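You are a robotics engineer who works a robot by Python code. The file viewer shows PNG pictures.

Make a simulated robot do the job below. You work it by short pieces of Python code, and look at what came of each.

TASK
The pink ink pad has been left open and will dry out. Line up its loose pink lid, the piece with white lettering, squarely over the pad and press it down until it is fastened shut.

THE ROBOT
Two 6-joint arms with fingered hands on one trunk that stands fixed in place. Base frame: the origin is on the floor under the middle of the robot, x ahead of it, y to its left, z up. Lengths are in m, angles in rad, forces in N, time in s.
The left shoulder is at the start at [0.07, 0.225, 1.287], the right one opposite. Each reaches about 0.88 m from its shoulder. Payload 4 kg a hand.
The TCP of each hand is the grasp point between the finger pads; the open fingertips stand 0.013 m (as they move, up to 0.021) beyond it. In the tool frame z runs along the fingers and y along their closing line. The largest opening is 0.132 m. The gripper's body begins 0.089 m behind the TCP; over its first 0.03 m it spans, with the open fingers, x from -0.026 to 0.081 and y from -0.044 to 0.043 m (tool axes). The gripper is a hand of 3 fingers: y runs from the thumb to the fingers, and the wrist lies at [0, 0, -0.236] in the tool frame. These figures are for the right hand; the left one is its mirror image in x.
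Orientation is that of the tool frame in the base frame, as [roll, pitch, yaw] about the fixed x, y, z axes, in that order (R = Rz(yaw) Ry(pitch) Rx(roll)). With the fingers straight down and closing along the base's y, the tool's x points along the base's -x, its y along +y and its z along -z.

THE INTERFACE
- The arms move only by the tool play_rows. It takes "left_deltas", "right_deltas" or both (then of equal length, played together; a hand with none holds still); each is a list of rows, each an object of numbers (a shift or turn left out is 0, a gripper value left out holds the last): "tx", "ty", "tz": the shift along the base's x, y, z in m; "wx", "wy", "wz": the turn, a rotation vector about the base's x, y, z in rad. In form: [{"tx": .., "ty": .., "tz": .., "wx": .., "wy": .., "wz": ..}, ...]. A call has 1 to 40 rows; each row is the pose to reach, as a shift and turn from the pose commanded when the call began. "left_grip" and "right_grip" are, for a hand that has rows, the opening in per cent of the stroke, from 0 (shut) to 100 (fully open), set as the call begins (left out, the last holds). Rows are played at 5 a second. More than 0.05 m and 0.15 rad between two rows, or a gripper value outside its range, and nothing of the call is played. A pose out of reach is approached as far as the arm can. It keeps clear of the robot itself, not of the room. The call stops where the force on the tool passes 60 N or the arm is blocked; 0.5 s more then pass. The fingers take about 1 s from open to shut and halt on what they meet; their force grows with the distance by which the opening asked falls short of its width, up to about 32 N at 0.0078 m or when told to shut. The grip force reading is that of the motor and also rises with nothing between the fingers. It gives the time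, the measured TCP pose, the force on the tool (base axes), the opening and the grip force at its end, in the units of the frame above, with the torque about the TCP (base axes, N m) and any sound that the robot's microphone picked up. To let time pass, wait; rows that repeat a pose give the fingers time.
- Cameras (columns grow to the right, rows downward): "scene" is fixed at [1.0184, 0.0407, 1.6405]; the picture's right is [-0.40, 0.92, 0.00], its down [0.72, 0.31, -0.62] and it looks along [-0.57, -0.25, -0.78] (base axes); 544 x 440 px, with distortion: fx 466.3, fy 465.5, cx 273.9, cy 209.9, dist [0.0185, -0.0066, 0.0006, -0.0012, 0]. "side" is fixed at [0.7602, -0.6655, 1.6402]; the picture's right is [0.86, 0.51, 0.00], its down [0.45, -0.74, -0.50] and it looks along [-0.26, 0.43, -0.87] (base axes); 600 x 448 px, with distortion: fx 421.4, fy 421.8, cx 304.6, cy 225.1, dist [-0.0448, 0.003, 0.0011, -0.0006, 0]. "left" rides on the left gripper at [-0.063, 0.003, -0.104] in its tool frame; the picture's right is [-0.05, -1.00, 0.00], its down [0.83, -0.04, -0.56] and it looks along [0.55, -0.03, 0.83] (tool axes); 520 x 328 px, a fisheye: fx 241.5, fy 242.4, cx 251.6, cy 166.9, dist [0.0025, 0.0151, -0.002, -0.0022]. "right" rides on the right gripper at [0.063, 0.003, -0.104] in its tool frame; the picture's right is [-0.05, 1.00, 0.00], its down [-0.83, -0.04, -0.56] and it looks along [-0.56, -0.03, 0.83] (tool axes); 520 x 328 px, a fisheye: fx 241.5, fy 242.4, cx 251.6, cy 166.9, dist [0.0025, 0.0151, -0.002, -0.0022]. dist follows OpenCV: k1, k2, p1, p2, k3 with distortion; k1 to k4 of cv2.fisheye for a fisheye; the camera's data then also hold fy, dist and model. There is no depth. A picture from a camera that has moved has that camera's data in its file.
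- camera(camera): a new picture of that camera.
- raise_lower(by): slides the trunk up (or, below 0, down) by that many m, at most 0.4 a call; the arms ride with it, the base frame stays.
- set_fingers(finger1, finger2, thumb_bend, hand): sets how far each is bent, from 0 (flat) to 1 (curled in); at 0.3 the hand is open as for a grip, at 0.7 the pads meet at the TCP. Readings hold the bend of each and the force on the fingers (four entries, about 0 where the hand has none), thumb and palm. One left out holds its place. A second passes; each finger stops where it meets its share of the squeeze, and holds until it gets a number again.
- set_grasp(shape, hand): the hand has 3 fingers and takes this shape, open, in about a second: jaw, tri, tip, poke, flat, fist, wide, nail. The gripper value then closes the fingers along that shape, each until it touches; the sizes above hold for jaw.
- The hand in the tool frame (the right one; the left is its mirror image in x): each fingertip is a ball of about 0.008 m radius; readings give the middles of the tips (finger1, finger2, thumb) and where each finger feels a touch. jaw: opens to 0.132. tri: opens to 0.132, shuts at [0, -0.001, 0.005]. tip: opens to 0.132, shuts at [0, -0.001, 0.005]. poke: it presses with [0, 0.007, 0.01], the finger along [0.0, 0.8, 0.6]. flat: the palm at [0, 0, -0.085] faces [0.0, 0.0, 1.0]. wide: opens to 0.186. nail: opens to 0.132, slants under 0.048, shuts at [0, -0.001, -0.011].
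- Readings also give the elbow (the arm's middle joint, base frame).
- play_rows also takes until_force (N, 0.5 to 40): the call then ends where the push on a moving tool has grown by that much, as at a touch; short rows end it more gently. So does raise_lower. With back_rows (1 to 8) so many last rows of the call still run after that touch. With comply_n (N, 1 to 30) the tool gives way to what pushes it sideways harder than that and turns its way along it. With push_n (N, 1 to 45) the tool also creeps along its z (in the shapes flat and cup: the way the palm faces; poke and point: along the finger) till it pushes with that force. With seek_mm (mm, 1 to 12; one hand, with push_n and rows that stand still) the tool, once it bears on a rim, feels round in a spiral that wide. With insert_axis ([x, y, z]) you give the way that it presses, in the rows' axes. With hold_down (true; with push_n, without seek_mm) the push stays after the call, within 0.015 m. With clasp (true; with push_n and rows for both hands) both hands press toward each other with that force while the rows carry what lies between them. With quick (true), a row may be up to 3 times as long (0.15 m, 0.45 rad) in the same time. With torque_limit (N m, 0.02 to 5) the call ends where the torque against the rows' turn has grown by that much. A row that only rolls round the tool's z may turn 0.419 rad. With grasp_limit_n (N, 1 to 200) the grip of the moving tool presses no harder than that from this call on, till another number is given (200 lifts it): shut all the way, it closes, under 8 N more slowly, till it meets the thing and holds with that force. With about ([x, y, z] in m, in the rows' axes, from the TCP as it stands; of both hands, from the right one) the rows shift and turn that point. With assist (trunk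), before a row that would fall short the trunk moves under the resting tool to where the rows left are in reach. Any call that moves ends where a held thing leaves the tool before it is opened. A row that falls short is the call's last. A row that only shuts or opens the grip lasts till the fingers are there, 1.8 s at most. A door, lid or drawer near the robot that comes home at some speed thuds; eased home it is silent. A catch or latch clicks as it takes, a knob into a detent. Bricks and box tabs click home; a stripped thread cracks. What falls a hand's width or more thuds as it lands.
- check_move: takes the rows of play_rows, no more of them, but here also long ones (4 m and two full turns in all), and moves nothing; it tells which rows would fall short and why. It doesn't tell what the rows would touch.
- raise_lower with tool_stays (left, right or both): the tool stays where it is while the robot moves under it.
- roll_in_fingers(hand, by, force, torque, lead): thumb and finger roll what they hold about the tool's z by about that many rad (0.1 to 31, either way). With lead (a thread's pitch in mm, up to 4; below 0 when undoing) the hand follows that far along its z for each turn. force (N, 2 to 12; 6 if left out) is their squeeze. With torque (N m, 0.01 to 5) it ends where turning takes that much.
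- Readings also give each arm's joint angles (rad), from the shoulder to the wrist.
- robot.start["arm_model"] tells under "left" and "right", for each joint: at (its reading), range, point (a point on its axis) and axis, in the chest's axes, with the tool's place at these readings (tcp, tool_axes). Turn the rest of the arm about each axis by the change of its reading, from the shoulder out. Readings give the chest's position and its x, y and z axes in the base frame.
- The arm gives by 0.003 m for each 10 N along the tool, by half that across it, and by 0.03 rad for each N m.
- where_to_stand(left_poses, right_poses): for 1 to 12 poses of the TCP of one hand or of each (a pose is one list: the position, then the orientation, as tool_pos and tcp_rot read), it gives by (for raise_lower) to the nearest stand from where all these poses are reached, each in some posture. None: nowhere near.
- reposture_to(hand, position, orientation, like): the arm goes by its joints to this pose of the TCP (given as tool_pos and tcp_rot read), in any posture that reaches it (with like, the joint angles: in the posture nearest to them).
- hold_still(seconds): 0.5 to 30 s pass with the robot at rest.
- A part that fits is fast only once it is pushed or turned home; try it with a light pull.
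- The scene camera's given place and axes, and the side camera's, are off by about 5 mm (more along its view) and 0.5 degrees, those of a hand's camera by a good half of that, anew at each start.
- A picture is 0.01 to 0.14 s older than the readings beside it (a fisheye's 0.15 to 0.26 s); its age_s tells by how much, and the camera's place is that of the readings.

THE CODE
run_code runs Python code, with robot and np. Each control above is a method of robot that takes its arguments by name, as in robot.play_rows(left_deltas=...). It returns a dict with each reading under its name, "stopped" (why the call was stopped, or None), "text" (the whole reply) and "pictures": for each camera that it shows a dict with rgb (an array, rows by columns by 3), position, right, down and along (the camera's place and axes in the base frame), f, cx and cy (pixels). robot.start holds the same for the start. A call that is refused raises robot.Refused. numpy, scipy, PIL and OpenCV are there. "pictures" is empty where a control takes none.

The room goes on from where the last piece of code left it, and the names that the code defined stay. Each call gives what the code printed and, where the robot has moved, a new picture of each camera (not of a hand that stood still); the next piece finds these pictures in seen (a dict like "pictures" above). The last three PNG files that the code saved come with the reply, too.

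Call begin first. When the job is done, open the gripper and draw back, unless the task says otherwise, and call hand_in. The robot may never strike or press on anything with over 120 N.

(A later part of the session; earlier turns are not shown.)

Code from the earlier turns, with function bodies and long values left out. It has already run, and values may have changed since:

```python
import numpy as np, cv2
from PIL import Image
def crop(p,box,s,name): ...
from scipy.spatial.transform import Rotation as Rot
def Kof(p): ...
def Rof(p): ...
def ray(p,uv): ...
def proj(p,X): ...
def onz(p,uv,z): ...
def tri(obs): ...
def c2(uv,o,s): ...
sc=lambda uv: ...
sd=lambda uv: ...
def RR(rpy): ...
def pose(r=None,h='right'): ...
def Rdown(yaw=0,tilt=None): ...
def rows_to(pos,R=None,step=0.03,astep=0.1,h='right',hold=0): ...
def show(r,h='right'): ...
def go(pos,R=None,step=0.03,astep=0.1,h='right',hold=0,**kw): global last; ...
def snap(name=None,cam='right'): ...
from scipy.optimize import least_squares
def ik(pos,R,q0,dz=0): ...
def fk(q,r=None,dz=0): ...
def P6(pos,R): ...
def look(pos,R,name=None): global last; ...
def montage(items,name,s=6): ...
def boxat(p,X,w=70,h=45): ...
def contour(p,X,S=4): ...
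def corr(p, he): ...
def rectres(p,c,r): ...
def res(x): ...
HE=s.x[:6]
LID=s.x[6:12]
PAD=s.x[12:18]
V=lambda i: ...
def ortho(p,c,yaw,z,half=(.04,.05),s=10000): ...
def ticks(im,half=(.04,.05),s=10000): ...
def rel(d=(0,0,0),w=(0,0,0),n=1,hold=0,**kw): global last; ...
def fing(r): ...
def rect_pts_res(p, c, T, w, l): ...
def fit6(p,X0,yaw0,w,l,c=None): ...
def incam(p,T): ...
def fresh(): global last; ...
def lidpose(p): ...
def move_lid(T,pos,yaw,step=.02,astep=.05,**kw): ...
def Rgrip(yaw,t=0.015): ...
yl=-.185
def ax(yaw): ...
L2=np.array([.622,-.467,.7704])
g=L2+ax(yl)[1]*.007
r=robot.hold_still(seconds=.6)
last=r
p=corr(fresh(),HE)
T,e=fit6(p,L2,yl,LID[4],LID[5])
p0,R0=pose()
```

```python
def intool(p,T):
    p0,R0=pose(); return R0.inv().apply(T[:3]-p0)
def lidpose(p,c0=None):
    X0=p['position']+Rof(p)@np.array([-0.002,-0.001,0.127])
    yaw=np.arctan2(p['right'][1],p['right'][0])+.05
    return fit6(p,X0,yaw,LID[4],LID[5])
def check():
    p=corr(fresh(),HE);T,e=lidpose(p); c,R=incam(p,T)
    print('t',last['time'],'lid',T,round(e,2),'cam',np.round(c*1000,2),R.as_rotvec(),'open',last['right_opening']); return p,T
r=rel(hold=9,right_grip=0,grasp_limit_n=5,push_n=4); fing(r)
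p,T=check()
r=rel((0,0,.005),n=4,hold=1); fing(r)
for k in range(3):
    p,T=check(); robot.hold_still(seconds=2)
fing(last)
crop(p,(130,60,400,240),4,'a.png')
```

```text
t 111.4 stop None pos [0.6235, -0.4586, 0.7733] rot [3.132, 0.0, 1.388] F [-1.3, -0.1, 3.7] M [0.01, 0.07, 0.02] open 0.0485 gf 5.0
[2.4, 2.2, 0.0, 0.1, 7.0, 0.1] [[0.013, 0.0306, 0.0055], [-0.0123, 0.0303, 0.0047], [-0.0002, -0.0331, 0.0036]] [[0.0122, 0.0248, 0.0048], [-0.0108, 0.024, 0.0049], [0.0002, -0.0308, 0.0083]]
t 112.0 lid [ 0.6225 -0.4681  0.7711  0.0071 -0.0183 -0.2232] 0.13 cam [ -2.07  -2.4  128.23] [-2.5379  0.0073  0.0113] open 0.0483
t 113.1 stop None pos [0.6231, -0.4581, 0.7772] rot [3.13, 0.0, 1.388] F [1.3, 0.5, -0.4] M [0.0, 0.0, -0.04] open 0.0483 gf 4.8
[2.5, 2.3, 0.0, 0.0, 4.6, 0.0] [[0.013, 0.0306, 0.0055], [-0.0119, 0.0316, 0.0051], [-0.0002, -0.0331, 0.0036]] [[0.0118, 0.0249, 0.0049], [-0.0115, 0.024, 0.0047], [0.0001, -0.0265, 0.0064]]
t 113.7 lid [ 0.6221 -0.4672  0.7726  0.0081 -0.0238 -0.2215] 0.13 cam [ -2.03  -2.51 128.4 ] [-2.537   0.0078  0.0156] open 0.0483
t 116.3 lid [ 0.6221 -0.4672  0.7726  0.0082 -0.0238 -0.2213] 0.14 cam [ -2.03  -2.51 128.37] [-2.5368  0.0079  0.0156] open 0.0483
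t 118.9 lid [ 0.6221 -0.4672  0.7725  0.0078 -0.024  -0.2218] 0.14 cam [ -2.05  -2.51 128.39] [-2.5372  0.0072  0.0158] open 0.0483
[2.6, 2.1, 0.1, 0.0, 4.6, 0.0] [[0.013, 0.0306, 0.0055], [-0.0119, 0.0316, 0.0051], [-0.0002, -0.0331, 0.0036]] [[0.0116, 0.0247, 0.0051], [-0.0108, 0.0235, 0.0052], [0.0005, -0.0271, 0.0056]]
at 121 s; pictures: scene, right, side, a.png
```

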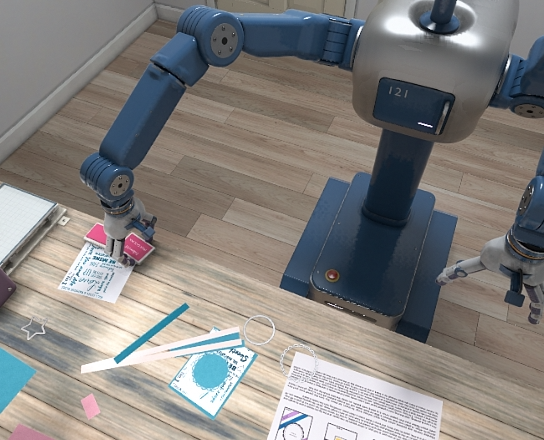

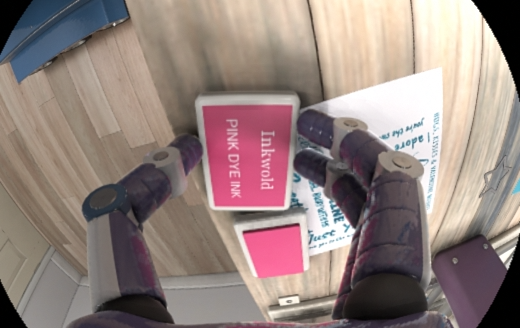

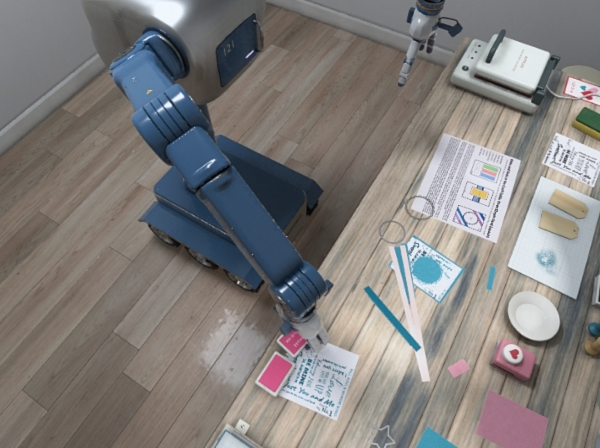

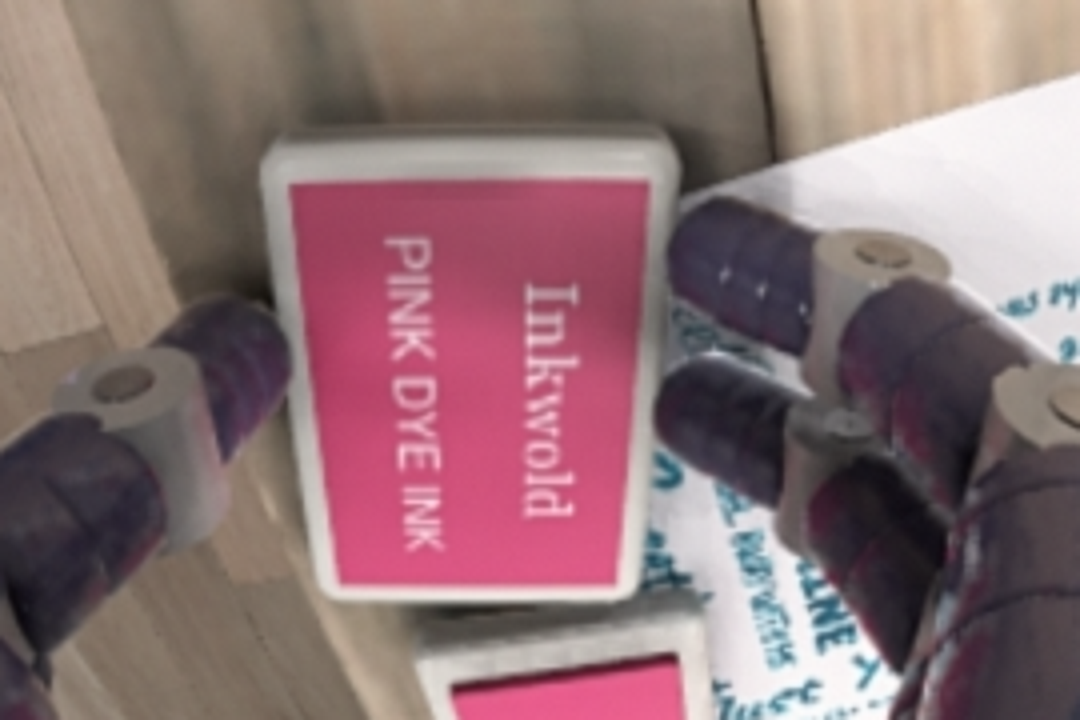

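```python
pA=p; TA=T
c=contour(pA,np.array([.619,-.55,.7726]))
s=least_squares(lambda x:rectres(pA,c,[x[0],x[1],.7726,x[2],PAD[4],PAD[5]]),[.619,-.55,-.05],x_scale=.01,loss='soft_l1',f_scale=.3)
print(s.x,np.sqrt(np.mean(s.fun**2))); P2=s.x
print(fit6(pA,np.array([P2[0],P2[1],.7726]),P2[2],PAD[4],PAD[5]))
Image.fromarray(ticks(ortho(pA,P2,P2[2],.7726))).save('a.png')
crop(pA,(215,190,325,295),9,'b.png')
```

```text
[ 0.6231 -0.5519 -0.0442] 1.6776571693287374
(array([ 0.6227, -0.5568,  0.7697, -0.0561, -0.0186, -0.028 ]), np.float64(0.24369518565226472))
at 121 s; pictures: a.png, b.png
```

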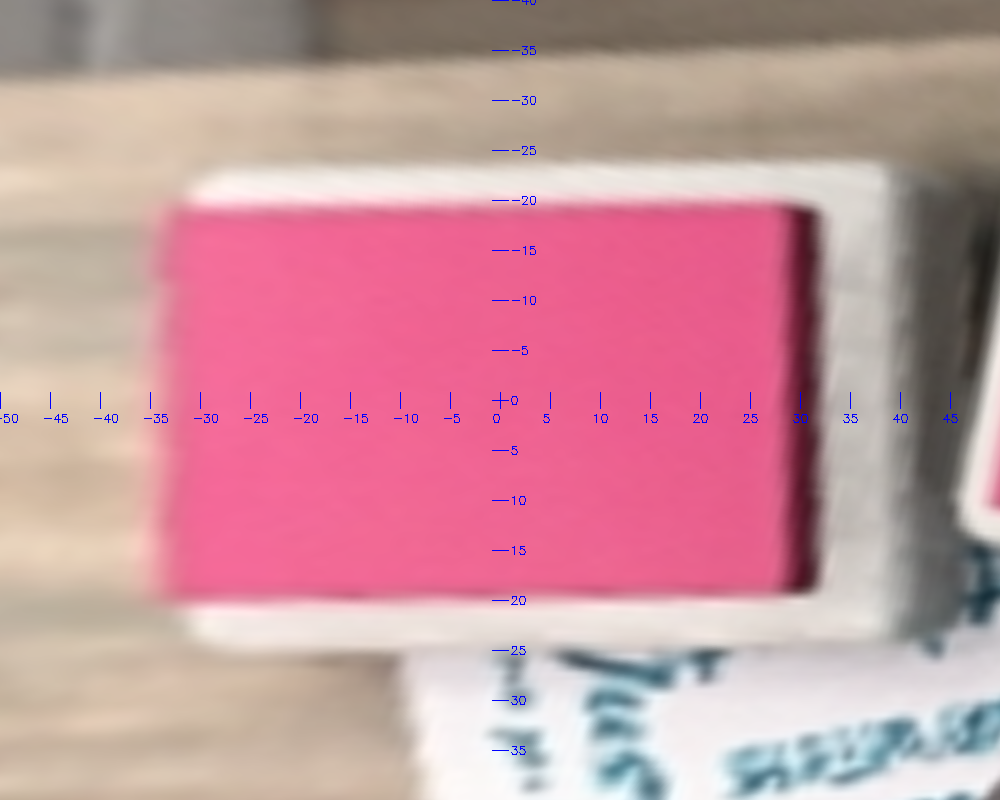

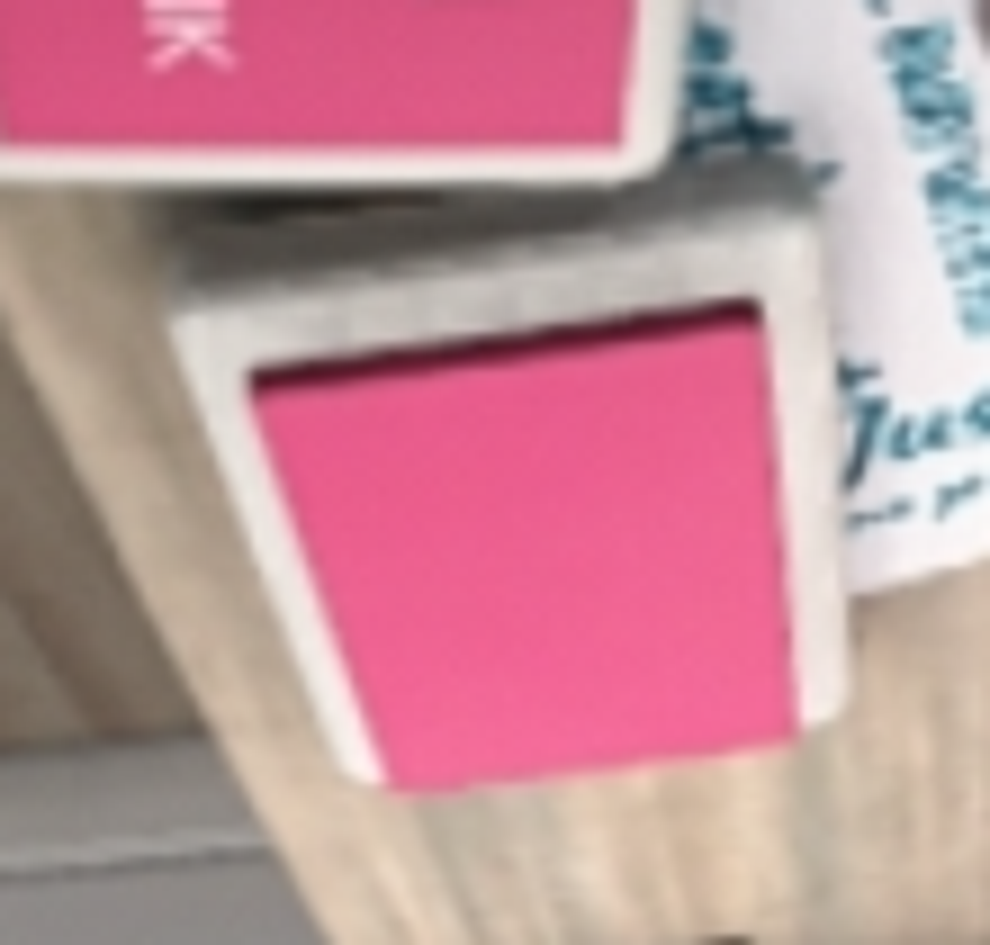

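```python
def edgepts(p,r,sides='abcd',rng=3.0,mask=None,step=.0015,marg=.003):
    x,y,z,yaw,w,l=r; e1,e2=ax(yaw); C=np.array([x,y,z]); im=p['rgb'].astype(np.float32); out=[]
    for nm,n,t,hn,ht in (('a',e1,e2,w/2,l/2),('b',-e1,e2,w/2,l/2),('c',e2,e1,l/2,w/2),('d',-e2,e1,l/2,w/2)):
        if nm not in sides: continue
        vis=(p['position']-(C+n*hn))@n/(p['position'][2]-z)   # >0: side face seen
        for s_ in np.arange(-ht+marg,ht-marg+1e-6,step):
            X=C+n*hn+t*s_; u,ut,un=proj(p,[X,X+t*.001,X+n*.001]); tt=(ut-u)/np.linalg.norm(ut-u); nn=np.array([-tt[1],tt[0]]); nn*=np.sign(nn@(un-u))
            ks=np.arange(-rng-2,rng+2,.1); U=u+ks[:,None]*nn
            if mask is not None and mask[np.clip(U[:,1].round().astype(int),0,327),np.clip(U[:,0].round().astype(int),0,519)].any(): continue
            col=cv2.remap(im,U[:,0].astype(np.float32)[None],U[:,1].astype(np.float32)[None],cv2.INTER_CUBIC)[0]
            ci=col[:8].mean(0)
            if (ci[0]-ci[1])/(ci[0]+15)<.4: continue
            if vis>.25: f=col[:,0]; fi=ci[0]; fo=f.min()
            else: f=col[:,0]-col[:,1]; fi=ci[0]-ci[1]; fo=f[-8:].mean()
            if fi-fo<25: continue
            k=np.argmax(f<(fi+fo)/2)
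            if k<1: continue
            out.append(u+nn*(ks[k-1]+.1*(f[k-1]-(fi+fo)/2)/(f[k-1]-f[k])))
    return np.array(out)
EP={i:edgepts(V(i),PAD) for i in (2,3,4,5)}
def res(x): return np.concatenate([rectres(V(i),EP[i],x) for i in EP])
s=least_squares(res,PAD,x_scale=.01,loss='soft_l1',f_scale=.3); print(s.x,np.sqrt(np.mean(s.fun**2))); FELT=s.x
EL={i:edgepts(V(i),LID,'abcd') for i in (11,)}
r0=np.array([P2[0],P2[1]-.0025,FELT[2],P2[2],FELT[4],FELT[5]])
for k in range(2):
    c=edgepts(pA,r0)
    s=least_squares(lambda x:rectres(pA,c,[x[0],x[1],x[2],x[3],FELT[4],FELT[5]]),r0[:4],x_scale=.01,loss='soft_l1',f_scale=.3); r0[:4]=s.x
    print(len(c),s.x,np.sqrt(np.mean(s.fun**2)))
print(fit6(pA,r0[:3],r0[3],FELT[4],FELT[5],c))
print('lid',TA,'tcp',pose()[0])
```

```text
[ 0.6272 -0.5479  0.7735 -0.2083  0.0391  0.0621] 0.20075807094978346
122 [ 0.6232 -0.5534  0.7733 -0.0348] 0.19163930899607876
122 [ 0.6232 -0.5533  0.7734 -0.0349] 0.18848787776137643
(array([ 0.6232, -0.5536,  0.7732, -0.0036, -0.0133, -0.032 ]), np.float64(0.09570127115040089))
lid [ 0.6221 -0.4672  0.7725  0.0078 -0.024  -0.2218] tcp [ 0.6232 -0.4581  0.7771]
at 121 s; pictures: none, as the robot has not moved
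```

```python
PADn=np.array([.6232,-.5535,.7734,-.033,FELT[4],FELT[5]])
r=rel((0,0,.015),n=8,hold=1); fing(r)
p,T=check()
def shift_lid(T,d,w,n,**kw):
    p0,_=pose(); dR=Rot.from_rotvec(w); off=p0-T[:3]
    return rel(np.array(d)+dR.apply(off)-off,w,n=n,**kw)
if last['right_opening']>.046:
    r=shift_lid(T,(.001,-.035,0),(0,.011,.188),14,hold=1); fing(r)
    p,T=check()
crop(p,(130,60,400,300),4,'a.png')
```

```text
t 123.1 stop None pos [0.6243, -0.4579, 0.7921] rot [3.13, 0.0, 1.39] F [-0.1, -0.4, 1.0] M [-0.01, -0.04, -0.04] open 0.0483 gf 5.0
[2.5, 2.1, 0.0, 0.0, 4.6, 0.0] [[0.013, 0.0306, 0.0055], [-0.0119, 0.0316, 0.0051], [-0.0002, -0.0331, 0.0036]] [[0.0117, 0.0251, 0.0046], [-0.0109, 0.0242, 0.005], [0.0006, -0.0272, 0.0058]]
t 123.7 lid [ 0.6229 -0.4695  0.7901  0.0107 -0.023  -0.2205] 0.12 cam [ -2.04  -2.54 128.4 ] [-2.5367  0.0083  0.0149] open 0.0483
t 126.9 stop None pos [0.6235, -0.4947, 0.7932] rot [3.139, -0.004, 1.572] F [-0.2, -1.4, -0.1] M [0.01, 0.02, -0.01] open 0.0483 gf 5.1
[2.5, 2.1, 0.0, 0.0, 4.5, 0.0] [[0.013, 0.0306, 0.0055], [-0.0119, 0.0316, 0.0051], [-0.0002, -0.0331, 0.0036]] [[0.012, 0.0251, 0.0043], [-0.0112, 0.0239, 0.006], [0.0003, -0.0273, 0.0061]]
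t 127.5 lid [ 0.6232 -0.5033  0.7885  0.0134 -0.0188 -0.039 ] 0.11 cam [ -2.04  -2.57 128.34] [-2.5371  0.008   0.0202] open 0.0483
at 127 s; pictures: scene, right, side, a.png
```

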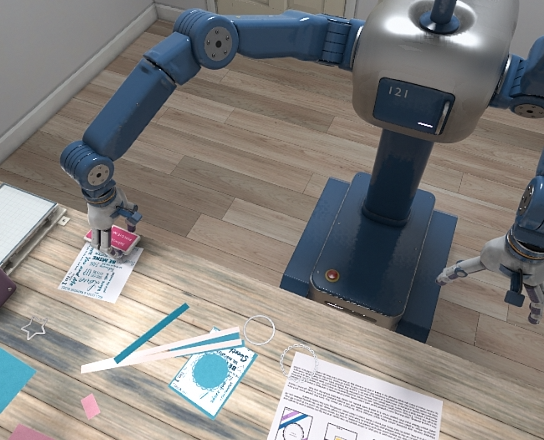

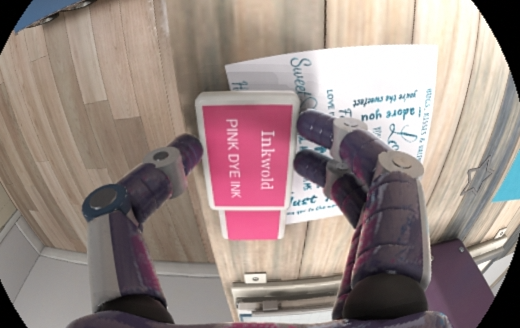

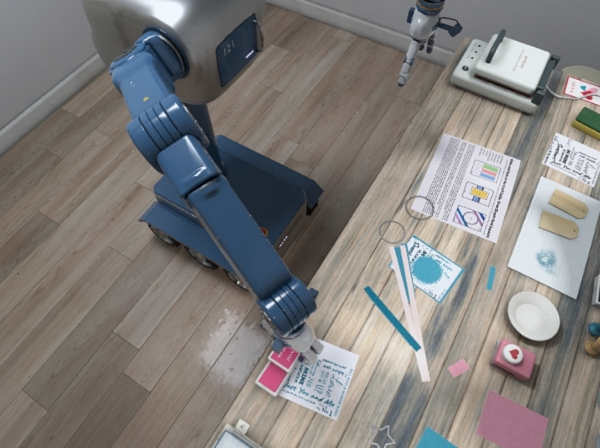

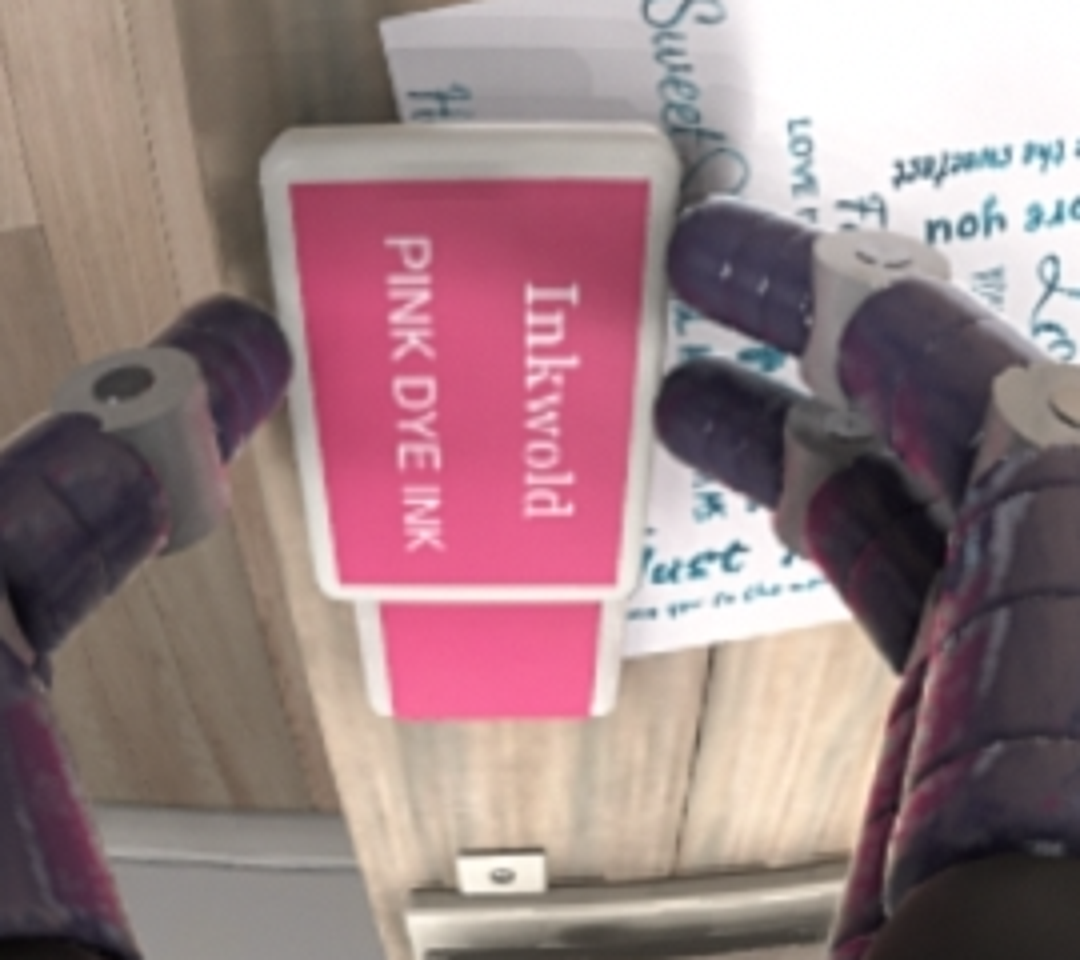

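```python
ZT=.7612
def handmask(p):
    m=np.zeros((328,520),np.uint8)
    cv2.fillPoly(m,[np.array([(190,86),(303,86),(305,104),(365,112),(430,150),(440,328),(325,328),(340,225),(290,178),(295,215),(205,215),(200,170),(150,225),(180,328),(60,328),(70,190),(140,140),(190,126)])],1)
    m[310:]=1
    yy,xx=np.mgrid[:328,:520]; m[np.hypot(xx-251.6,yy-166.9)>235]=1
    return m>0
def planeimg(p,s=2000,box=(.585,.82,-.66,-.36)):
    A,B=np.meshgrid(np.arange(box[0],box[1],1/s),np.arange(box[2],box[3],1/s),indexing='ij')
    X=np.stack([A,B,np.full_like(A,ZT)],-1); u=proj(p,X.reshape(-1,3)).reshape(*A.shape,2).astype(np.float32)
    g=cv2.remap(p['rgb'][...,0].astype(np.float32),u[...,0],u[...,1],cv2.INTER_CUBIC)
    m=handmask(p).astype(np.uint8)
    e1,e2=ax(PADn[3]); cs=[PADn[:3]*[1,1,0]+e1*a*.027+e2*b*.038+[0,0,z] for a in(-1,1) for b in(-1,1) for z in(.761,.774)]
    cv2.fillConvexPoly(m,cv2.convexHull(proj(p,cs).astype(np.int32)),1)
    ok=cv2.remap(1-m,u[...,0],u[...,1],cv2.INTER_NEAREST)>0
    g=np.log(np.clip(g,5,None)); g=cv2.GaussianBlur(g,(0,0),1.2)-cv2.GaussianBlur(g,(0,0),5)
    return g,ok,X
def register(p,ref,verbose=True):
    g0,ok0,X=planeimg(ref); q=p; tot=np.zeros(6)
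    for it in range(3):
        g1,ok1,_=planeimg(q); H=14;S=8 if it==0 else 4; Xs=[];Us=[]
        for i in range(H+S,g0.shape[0]-H-S,12):
            for j in range(H+S,g0.shape[1]-H-S,12):
                if not(ok0[i-H:i+H+1,j-H:j+H+1].all() and ok1[i-H-S:i+H+S+1,j-H-S:j+H+S+1].all()): continue
                t=g0[i-H:i+H+1,j-H:j+H+1]
                if t.std()<.03: continue
                c=cv2.matchTemplate(g1[i-H-S:i+H+S+1,j-H-S:j+H+S+1],t,cv2.TM_CCOEFF_NORMED)
                a,b=np.unravel_index(c.argmax(),c.shape)
                if c[a,b]<.8 or a in(0,2*S) or b in(0,2*S): continue
                haa=c[a-1,b]-2*c[a,b]+c[a+1,b];hbb=c[a,b-1]-2*c[a,b]+c[a,b+1];hab=(c[a+1,b+1]+c[a-1,b-1]-c[a+1,b-1]-c[a-1,b+1])/4
                Hs=np.array([[haa,hab],[hab,hbb]])
                if np.linalg.eigvalsh(Hs).max()>-.025: continue
                d=-np.linalg.solve(Hs,[(c[a+1,b]-c[a-1,b])/2,(c[a,b+1]-c[a,b-1])/2])+[a-S,b-S]
                Xs.append(X[i,j]);Us.append(proj(q,X[i,j]+np.r_[d/2000,0])[0])
        Xs=np.array(Xs);Us=np.array(Us)
        f=lambda h:np.r_[((proj(corr(p,h),Xs)-Us)/.5).ravel(),h[:3]/.002,h[3:]/.004]
        s=least_squares(f,tot,x_scale=.01,loss='soft_l1'); tot=s.x; q=corr(p,tot)
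    if verbose: print('reg n',len(Xs),'rms px',np.sqrt(np.mean((s.fun[:-6]*.5)**2)).round(2),tot)
    return q
q=register(p,pA)
Tq,e=lidpose(q); print('lid',Tq)
c=edgepts(q,PADn,'abd',mask=handmask(q))
s=least_squares(lambda x:rectres(q,c,[x[0],x[1],PADn[2],x[2],FELT[4],FELT[5]]),PADn[[0,1,3]],x_scale=.01,loss='soft_l1',f_scale=.3); print('pad',len(c),s.x,np.sqrt(np.mean(s.fun**2)))
g0,ok0,_=planeimg(pA);g1,ok1,_=planeimg(q)
Image.fromarray(np.clip(np.dstack([g0*ok0,g1*ok1,g1*ok1])*500+128,0,255).astype(np.uint8)).resize((1200,940)).save('a.png')
```

```text
reg n 36 rms px 0.1 [ 0.0002 -0.002  -0.0002 -0.0011 -0.0007 -0.0016]
lid [ 0.6234 -0.5017  0.7877  0.0123 -0.0173 -0.0381]
pad 57 [ 0.6234 -0.5525 -0.0345] 0.12555437505556877
at 127 s; pictures: a.png
```

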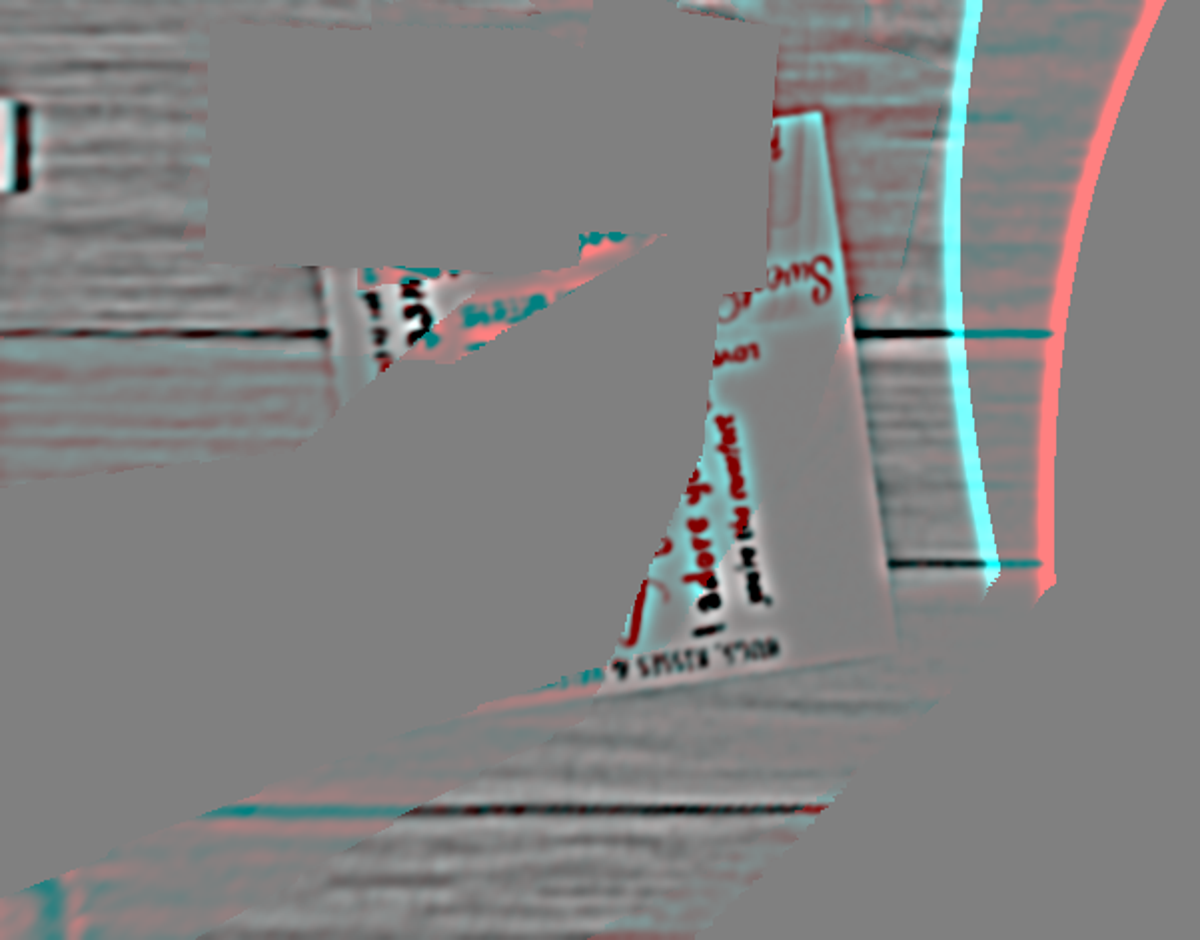

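```python
pB=q
r=shift_lid(T,(0,-.051,0),(-.006,.005,.004),14,hold=2); fing(r); print(r['right_joint angles'], 'out of reach' in r['text'])
p,T=check()
q=register(p,pB); Tq,e=lidpose(q); print('lid',Tq)
crop(p,(170,50,340,240),6,'a.png')
```

```text
t 131.3 stop None pos [0.6227, -0.5445, 0.7924] rot [-3.129, 0.004, 1.582] F [-0.2, 0.6, -0.5] M [0.0, -0.01, 0.0] open 0.0483 gf 5.2
[2.3, 2.0, 0.0, 0.1, 4.5, 0.0] [[0.013, 0.0306, 0.0055], [-0.0119, 0.0316, 0.0051], [-0.0002, -0.0331, 0.0036]] [[0.0123, 0.0254, 0.0044], [-0.0107, 0.024, 0.0049], [-0.0001, -0.0258, 0.0058]]
[1.963, 0.571, 0.0, 0.674, -0.22, -1.234, -0.473] False
t 131.9 lid [ 0.6222 -0.5526  0.7876  0.0077 -0.004  -0.0289] 0.12 cam [ -2.02  -2.64 128.32] [-2.5368  0.0074  0.0221] open 0.0483
reg n 22 rms px 0.08 [ 0.001  -0.0015 -0.0009 -0.0001  0.0005 -0.0022]
lid [ 0.6233 -0.5509  0.7875  0.0076 -0.0032 -0.0267]
at 132 s; pictures: scene, right, side, a.png
```

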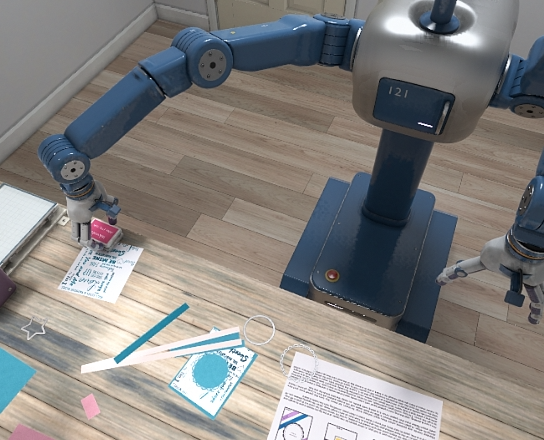

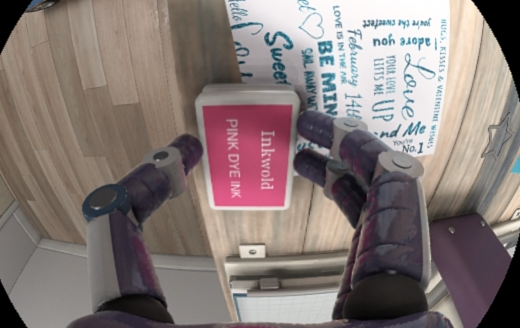

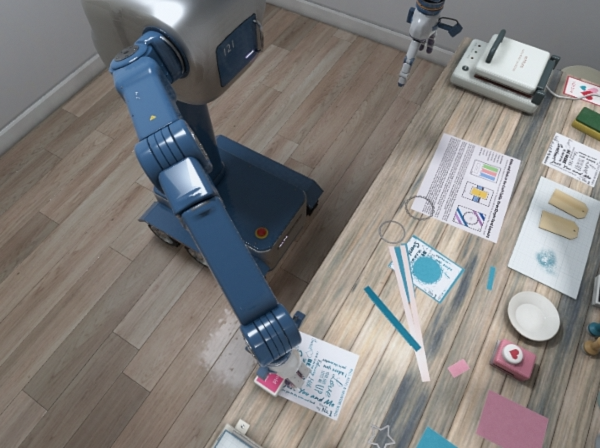

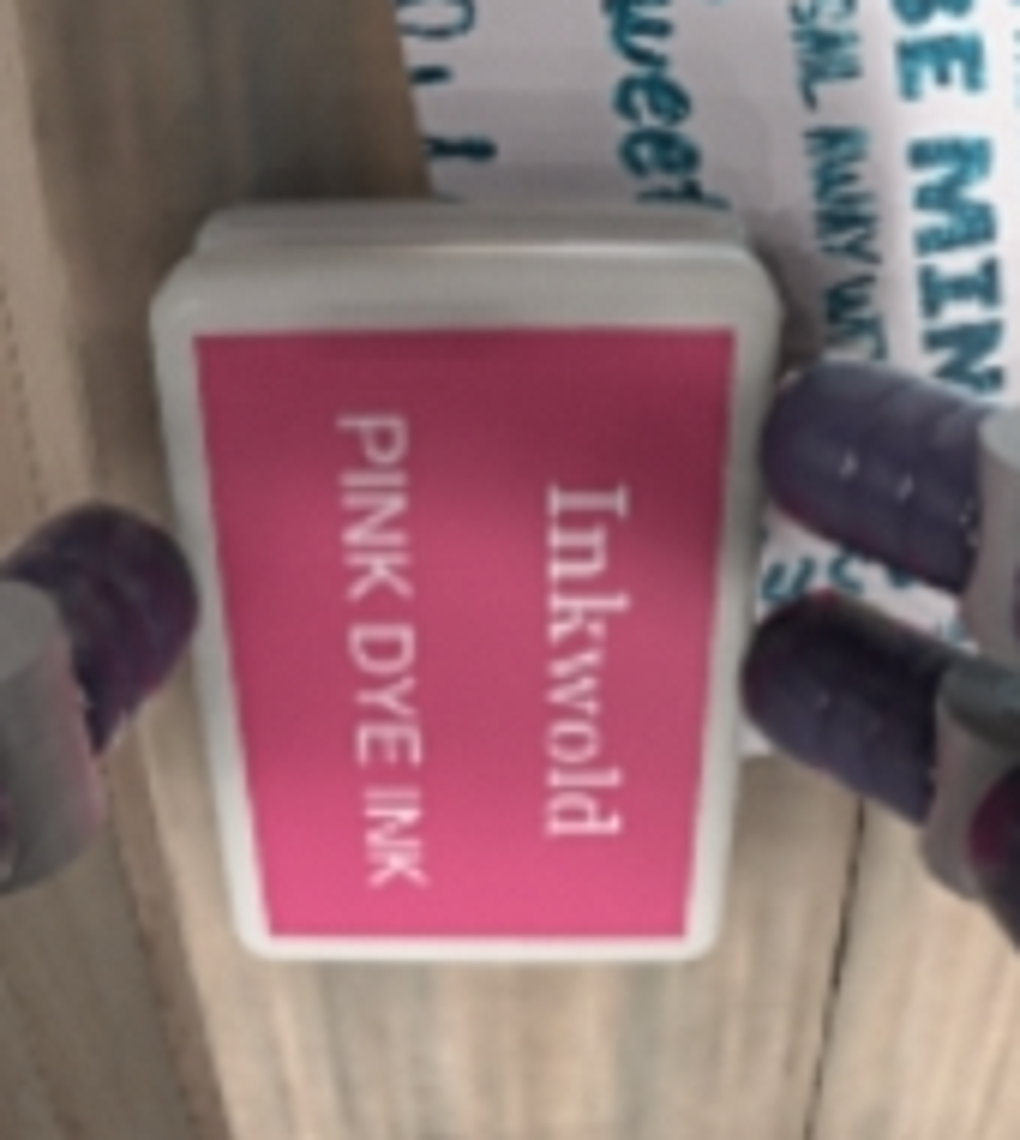

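```python
def rr(w,l,r=.003,n=6):
    pts=[]
    for k,(sx,sy) in enumerate(((1,1),(-1,1),(-1,-1),(1,-1))):
        for a in np.linspace(0,np.pi/2,n)+k*np.pi/2: pts.append((sx*(w/2-r)+r*np.cos(a),sy*(l/2-r)+r*np.sin(a),0))
    pts=np.array(pts+[pts[0]]); return np.vstack([np.linspace(a,b,max(2,int(np.linalg.norm(a-b)/.002)),endpoint=False) for a,b in zip(pts[:-1],pts[1:])])
def overlay(p,curves,box,s,name=None,gain=1):
    im=np.array(Image.fromarray(p['rgb']).crop(box).resize(((box[2]-box[0])*s,(box[3]-box[1])*s),Image.BICUBIC))
    im=np.clip((im.astype(float)-110)*gain+120,0,255).astype(np.uint8) if gain!=1 else im
    for X,col in curves:
        for u in (proj(p,X)-box[:2]+.5)*s-.5: cv2.circle(im,(int(round(u[0])),int(round(u[1]))),2,col,-1)
    if name: Image.fromarray(im).save(name)
    return im
def padc(x,y,z,yaw): return Rot.from_euler('z',yaw).apply(rr(.05,.072))+[x,y,z]
def lidc(T,dz): return Rot.from_rotvec(T[3:]).apply(rr(.05,.072)+[0,0,dz])+T[:3]
a=overlay(q,[(padc(.6234,-.553,ZT,-.034),(255,0,0)),(padc(.6234,-.553,.7695,-.034),(0,255,0)),(lidc(Tq,-.009),(0,0,255))],(188,76,308,112),11,gain=1.8)
b=overlay(pA,[(padc(.6232,-.5535,ZT,-.034),(255,0,0)),(padc(.6232,-.5535,.7695,-.034),(0,255,0))],(210,200,330,285),11,gain=1.2)
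Image.fromarray(np.vstack([a,b])).save('a.png')
```

```text
at 132 s; pictures: a.png
```

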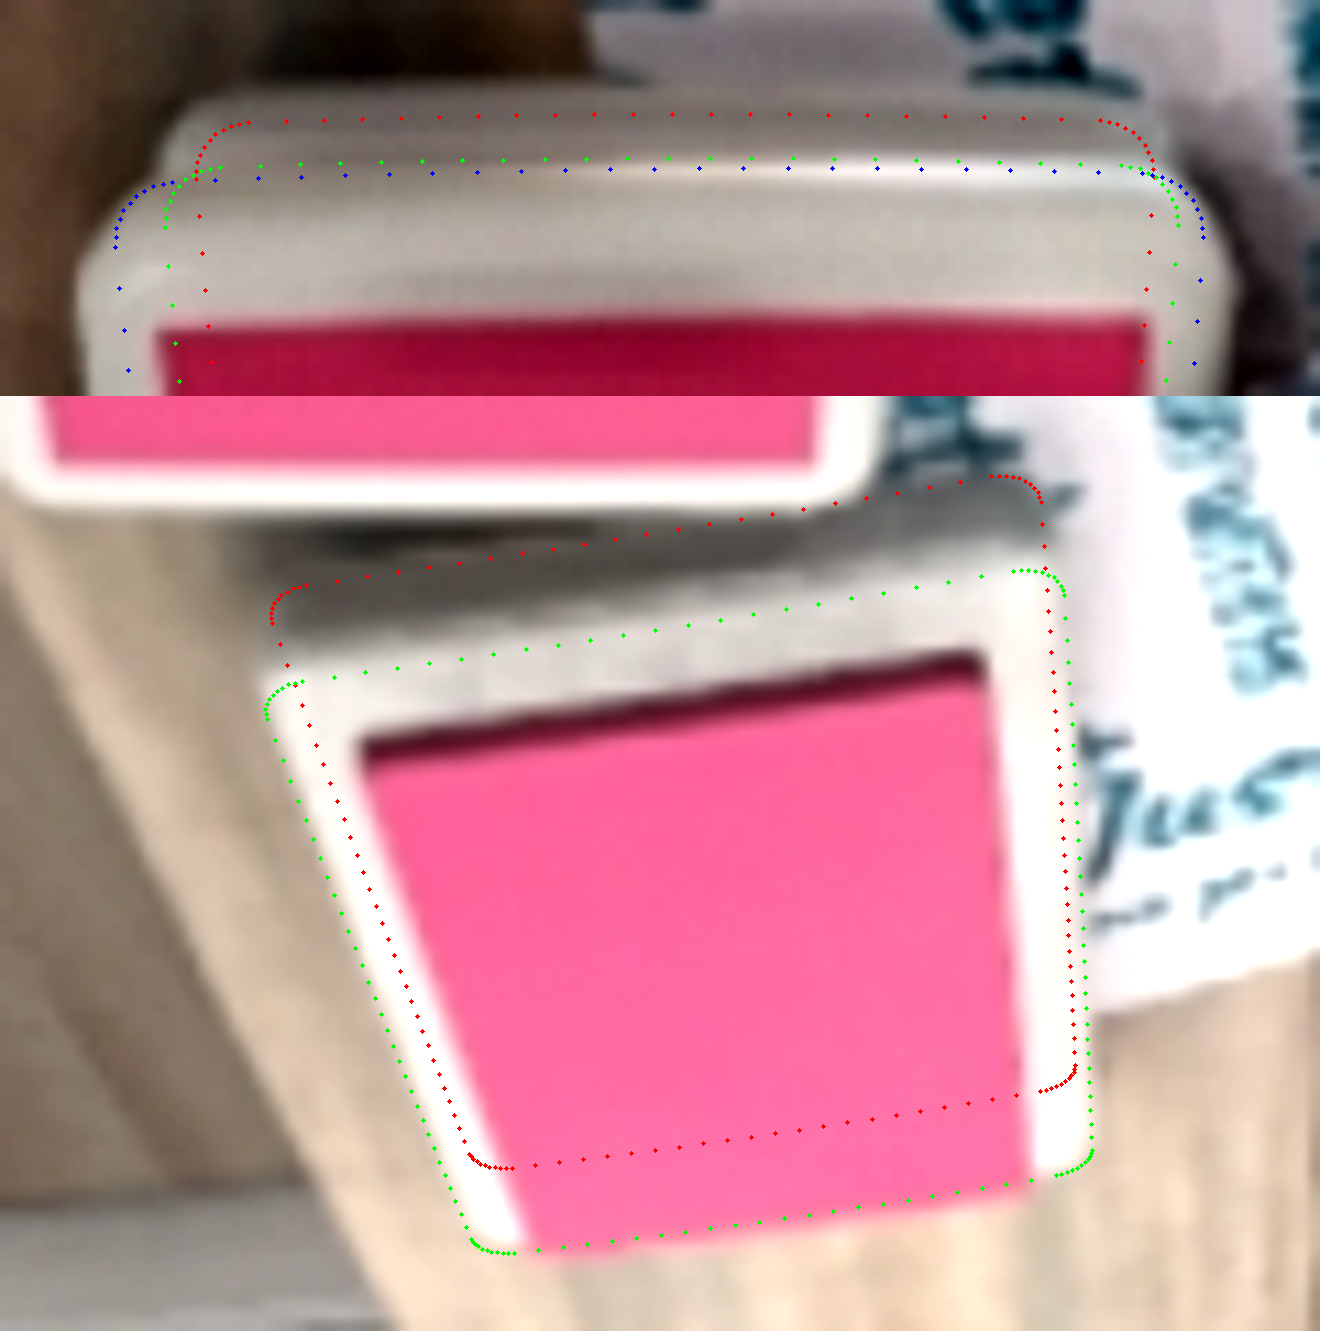

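```python
pC=q
r=shift_lid(T,(-.0004,-.0011,-.004),(0,-.005,-.007),5,hold=2)
p,T=check()
q=register(p,pC); Tq,e=lidpose(q); print('lid',Tq)
overlay(q,[(padc(.623,-.552,.760,-.034),(255,0,0)),(padc(.623,-.552,.769,-.034),(0,255,0)),(lidc(Tq,-.0085),(0,0,255))],(188,76,308,112),11,'a.png',gain=1.8)
overlay(q,[],(188,76,308,112),11,'b.png',gain=1.8)
```

```text
t 133.7 stop None pos [0.6228, -0.5449, 0.7879] rot [-3.136, 0.001, 1.571] F [0.1, -0.5, -0.6] M [-0.02, -0.04, -0.02] open 0.0483 gf 5.1
t 134.3 lid [ 0.6231 -0.5543  0.7844  0.0094 -0.0099 -0.0391] 0.12 cam [ -2.04  -2.62 128.3 ] [-2.538   0.0076  0.0216] open 0.0483
reg n 173 rms px 0.06 [-0.0008 -0.0029 -0.0008 -0.0006  0.0005 -0.0027]
lid [ 0.6225 -0.5515  0.7835  0.0089 -0.0087 -0.0366]
at 134 s; pictures: scene, right, side, a.png, b.png
```

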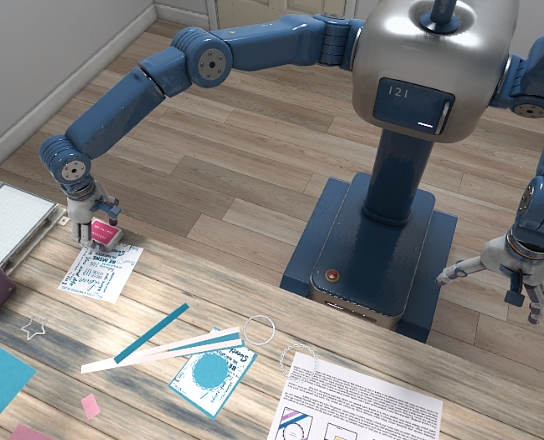

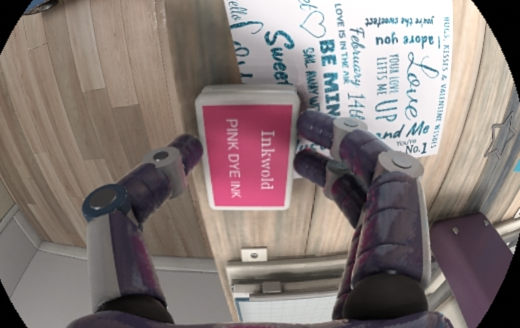

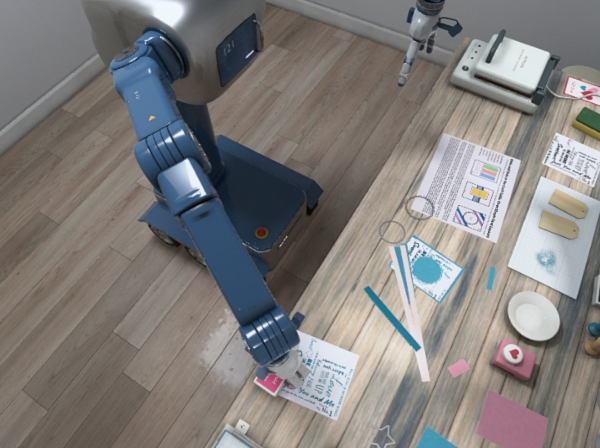

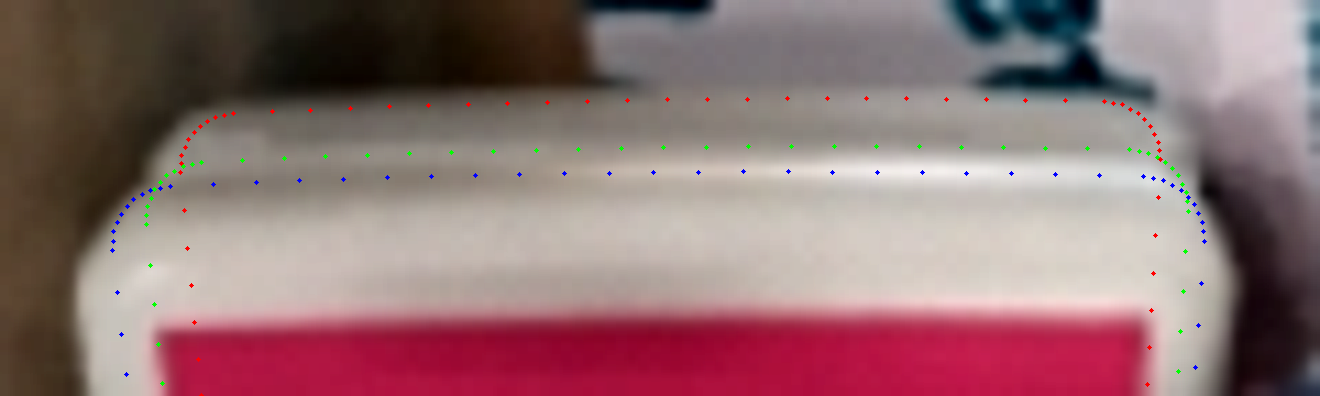

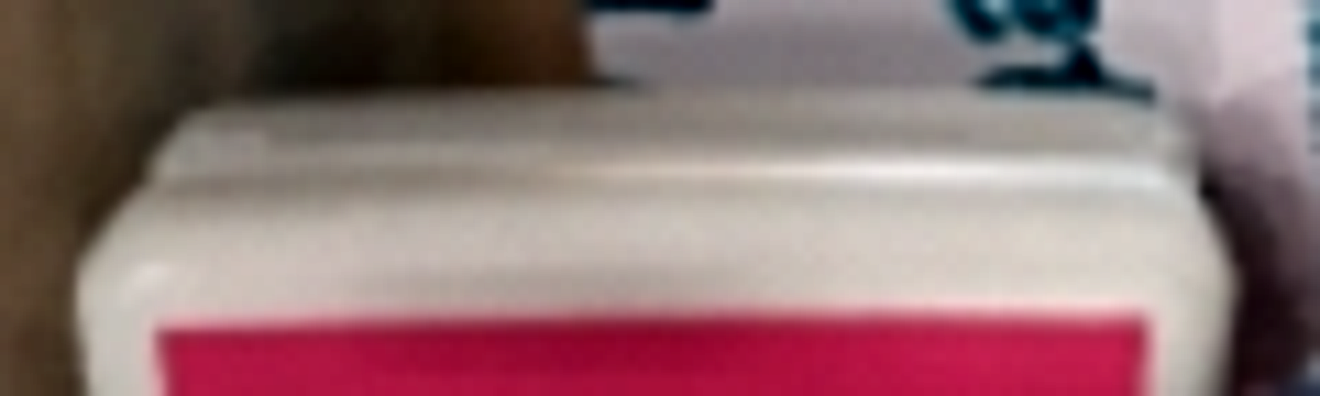

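```python
r=rel((.0006,-.0004,-.001),n=2,hold=1)
r=rel((0,0,-.009),n=24,until_force=2.5); fing(r); print([l for l in r['text'].split('\n') if 'sound' in l or 'heard' in l])
p,T=check(); show(last)
q=register(p,pC); Tq,e=lidpose(q); print('lid',Tq)
overlay(q,[(padc(.623,-.552,.760,-.034),(255,0,0)),(padc(.623,-.552,.769,-.034),(0,255,0)),(lidc(Tq,-.0085),(0,0,255))],(188,76,308,112),11,'a.png',gain=1.8)
crop(p,(170,50,340,240),6,'b.png')
```

```text
t 135.0 stop None pos [0.6245, -0.546, 0.7871] rot [-3.136, -0.001, 1.571] F [0.7, -0.3, -0.6] M [0.0, -0.01, 0.0] open 0.0483 gf 5.3
t 137.5 stop stopped in row 10 (right hand): the force on the tool changed by as much as was asked; the commanded pose now lies on the row's line, as far along as the tool got pos [0.6228, -0.5459, 0.7859] rot [-3.136, 0.001, 1.571] F [-0.2, -0.5, 1.2] M [0.02, -0.02, -0.02] open 0.0483 gf 4.9
[2.7, 2.3, 0.0, 0.0, 4.6, 0.0] [[0.013, 0.0306, 0.0055], [-0.0119, 0.0316, 0.0051], [-0.0002, -0.0331, 0.0036]] [[0.0121, 0.0256, 0.0062], [-0.0112, 0.0241, 0.0052], [-0.0002, -0.0268, 0.005]]
[]
t 138.1 lid [ 0.6231 -0.5548  0.7806  0.0113 -0.0126 -0.0387] 0.12 cam [ -1.98  -2.38 128.02] [-2.534   0.0075  0.023 ] open 0.0483
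t 138.1 stop None pos [0.6228, -0.5459, 0.7859] rot [-3.136, 0.001, 1.571] F [0.6, -0.4, 0.9] M [0.01, 0.02, -0.03] open 0.0483 gf 5.0
reg n 167 rms px 0.04 [-0.0001 -0.0011 -0.0018  0.0012 -0.0001 -0.0032]
lid [ 0.6231 -0.5528  0.7814  0.0125 -0.0107 -0.0361]
at 138 s; pictures: scene, side, a.png, b.png
```

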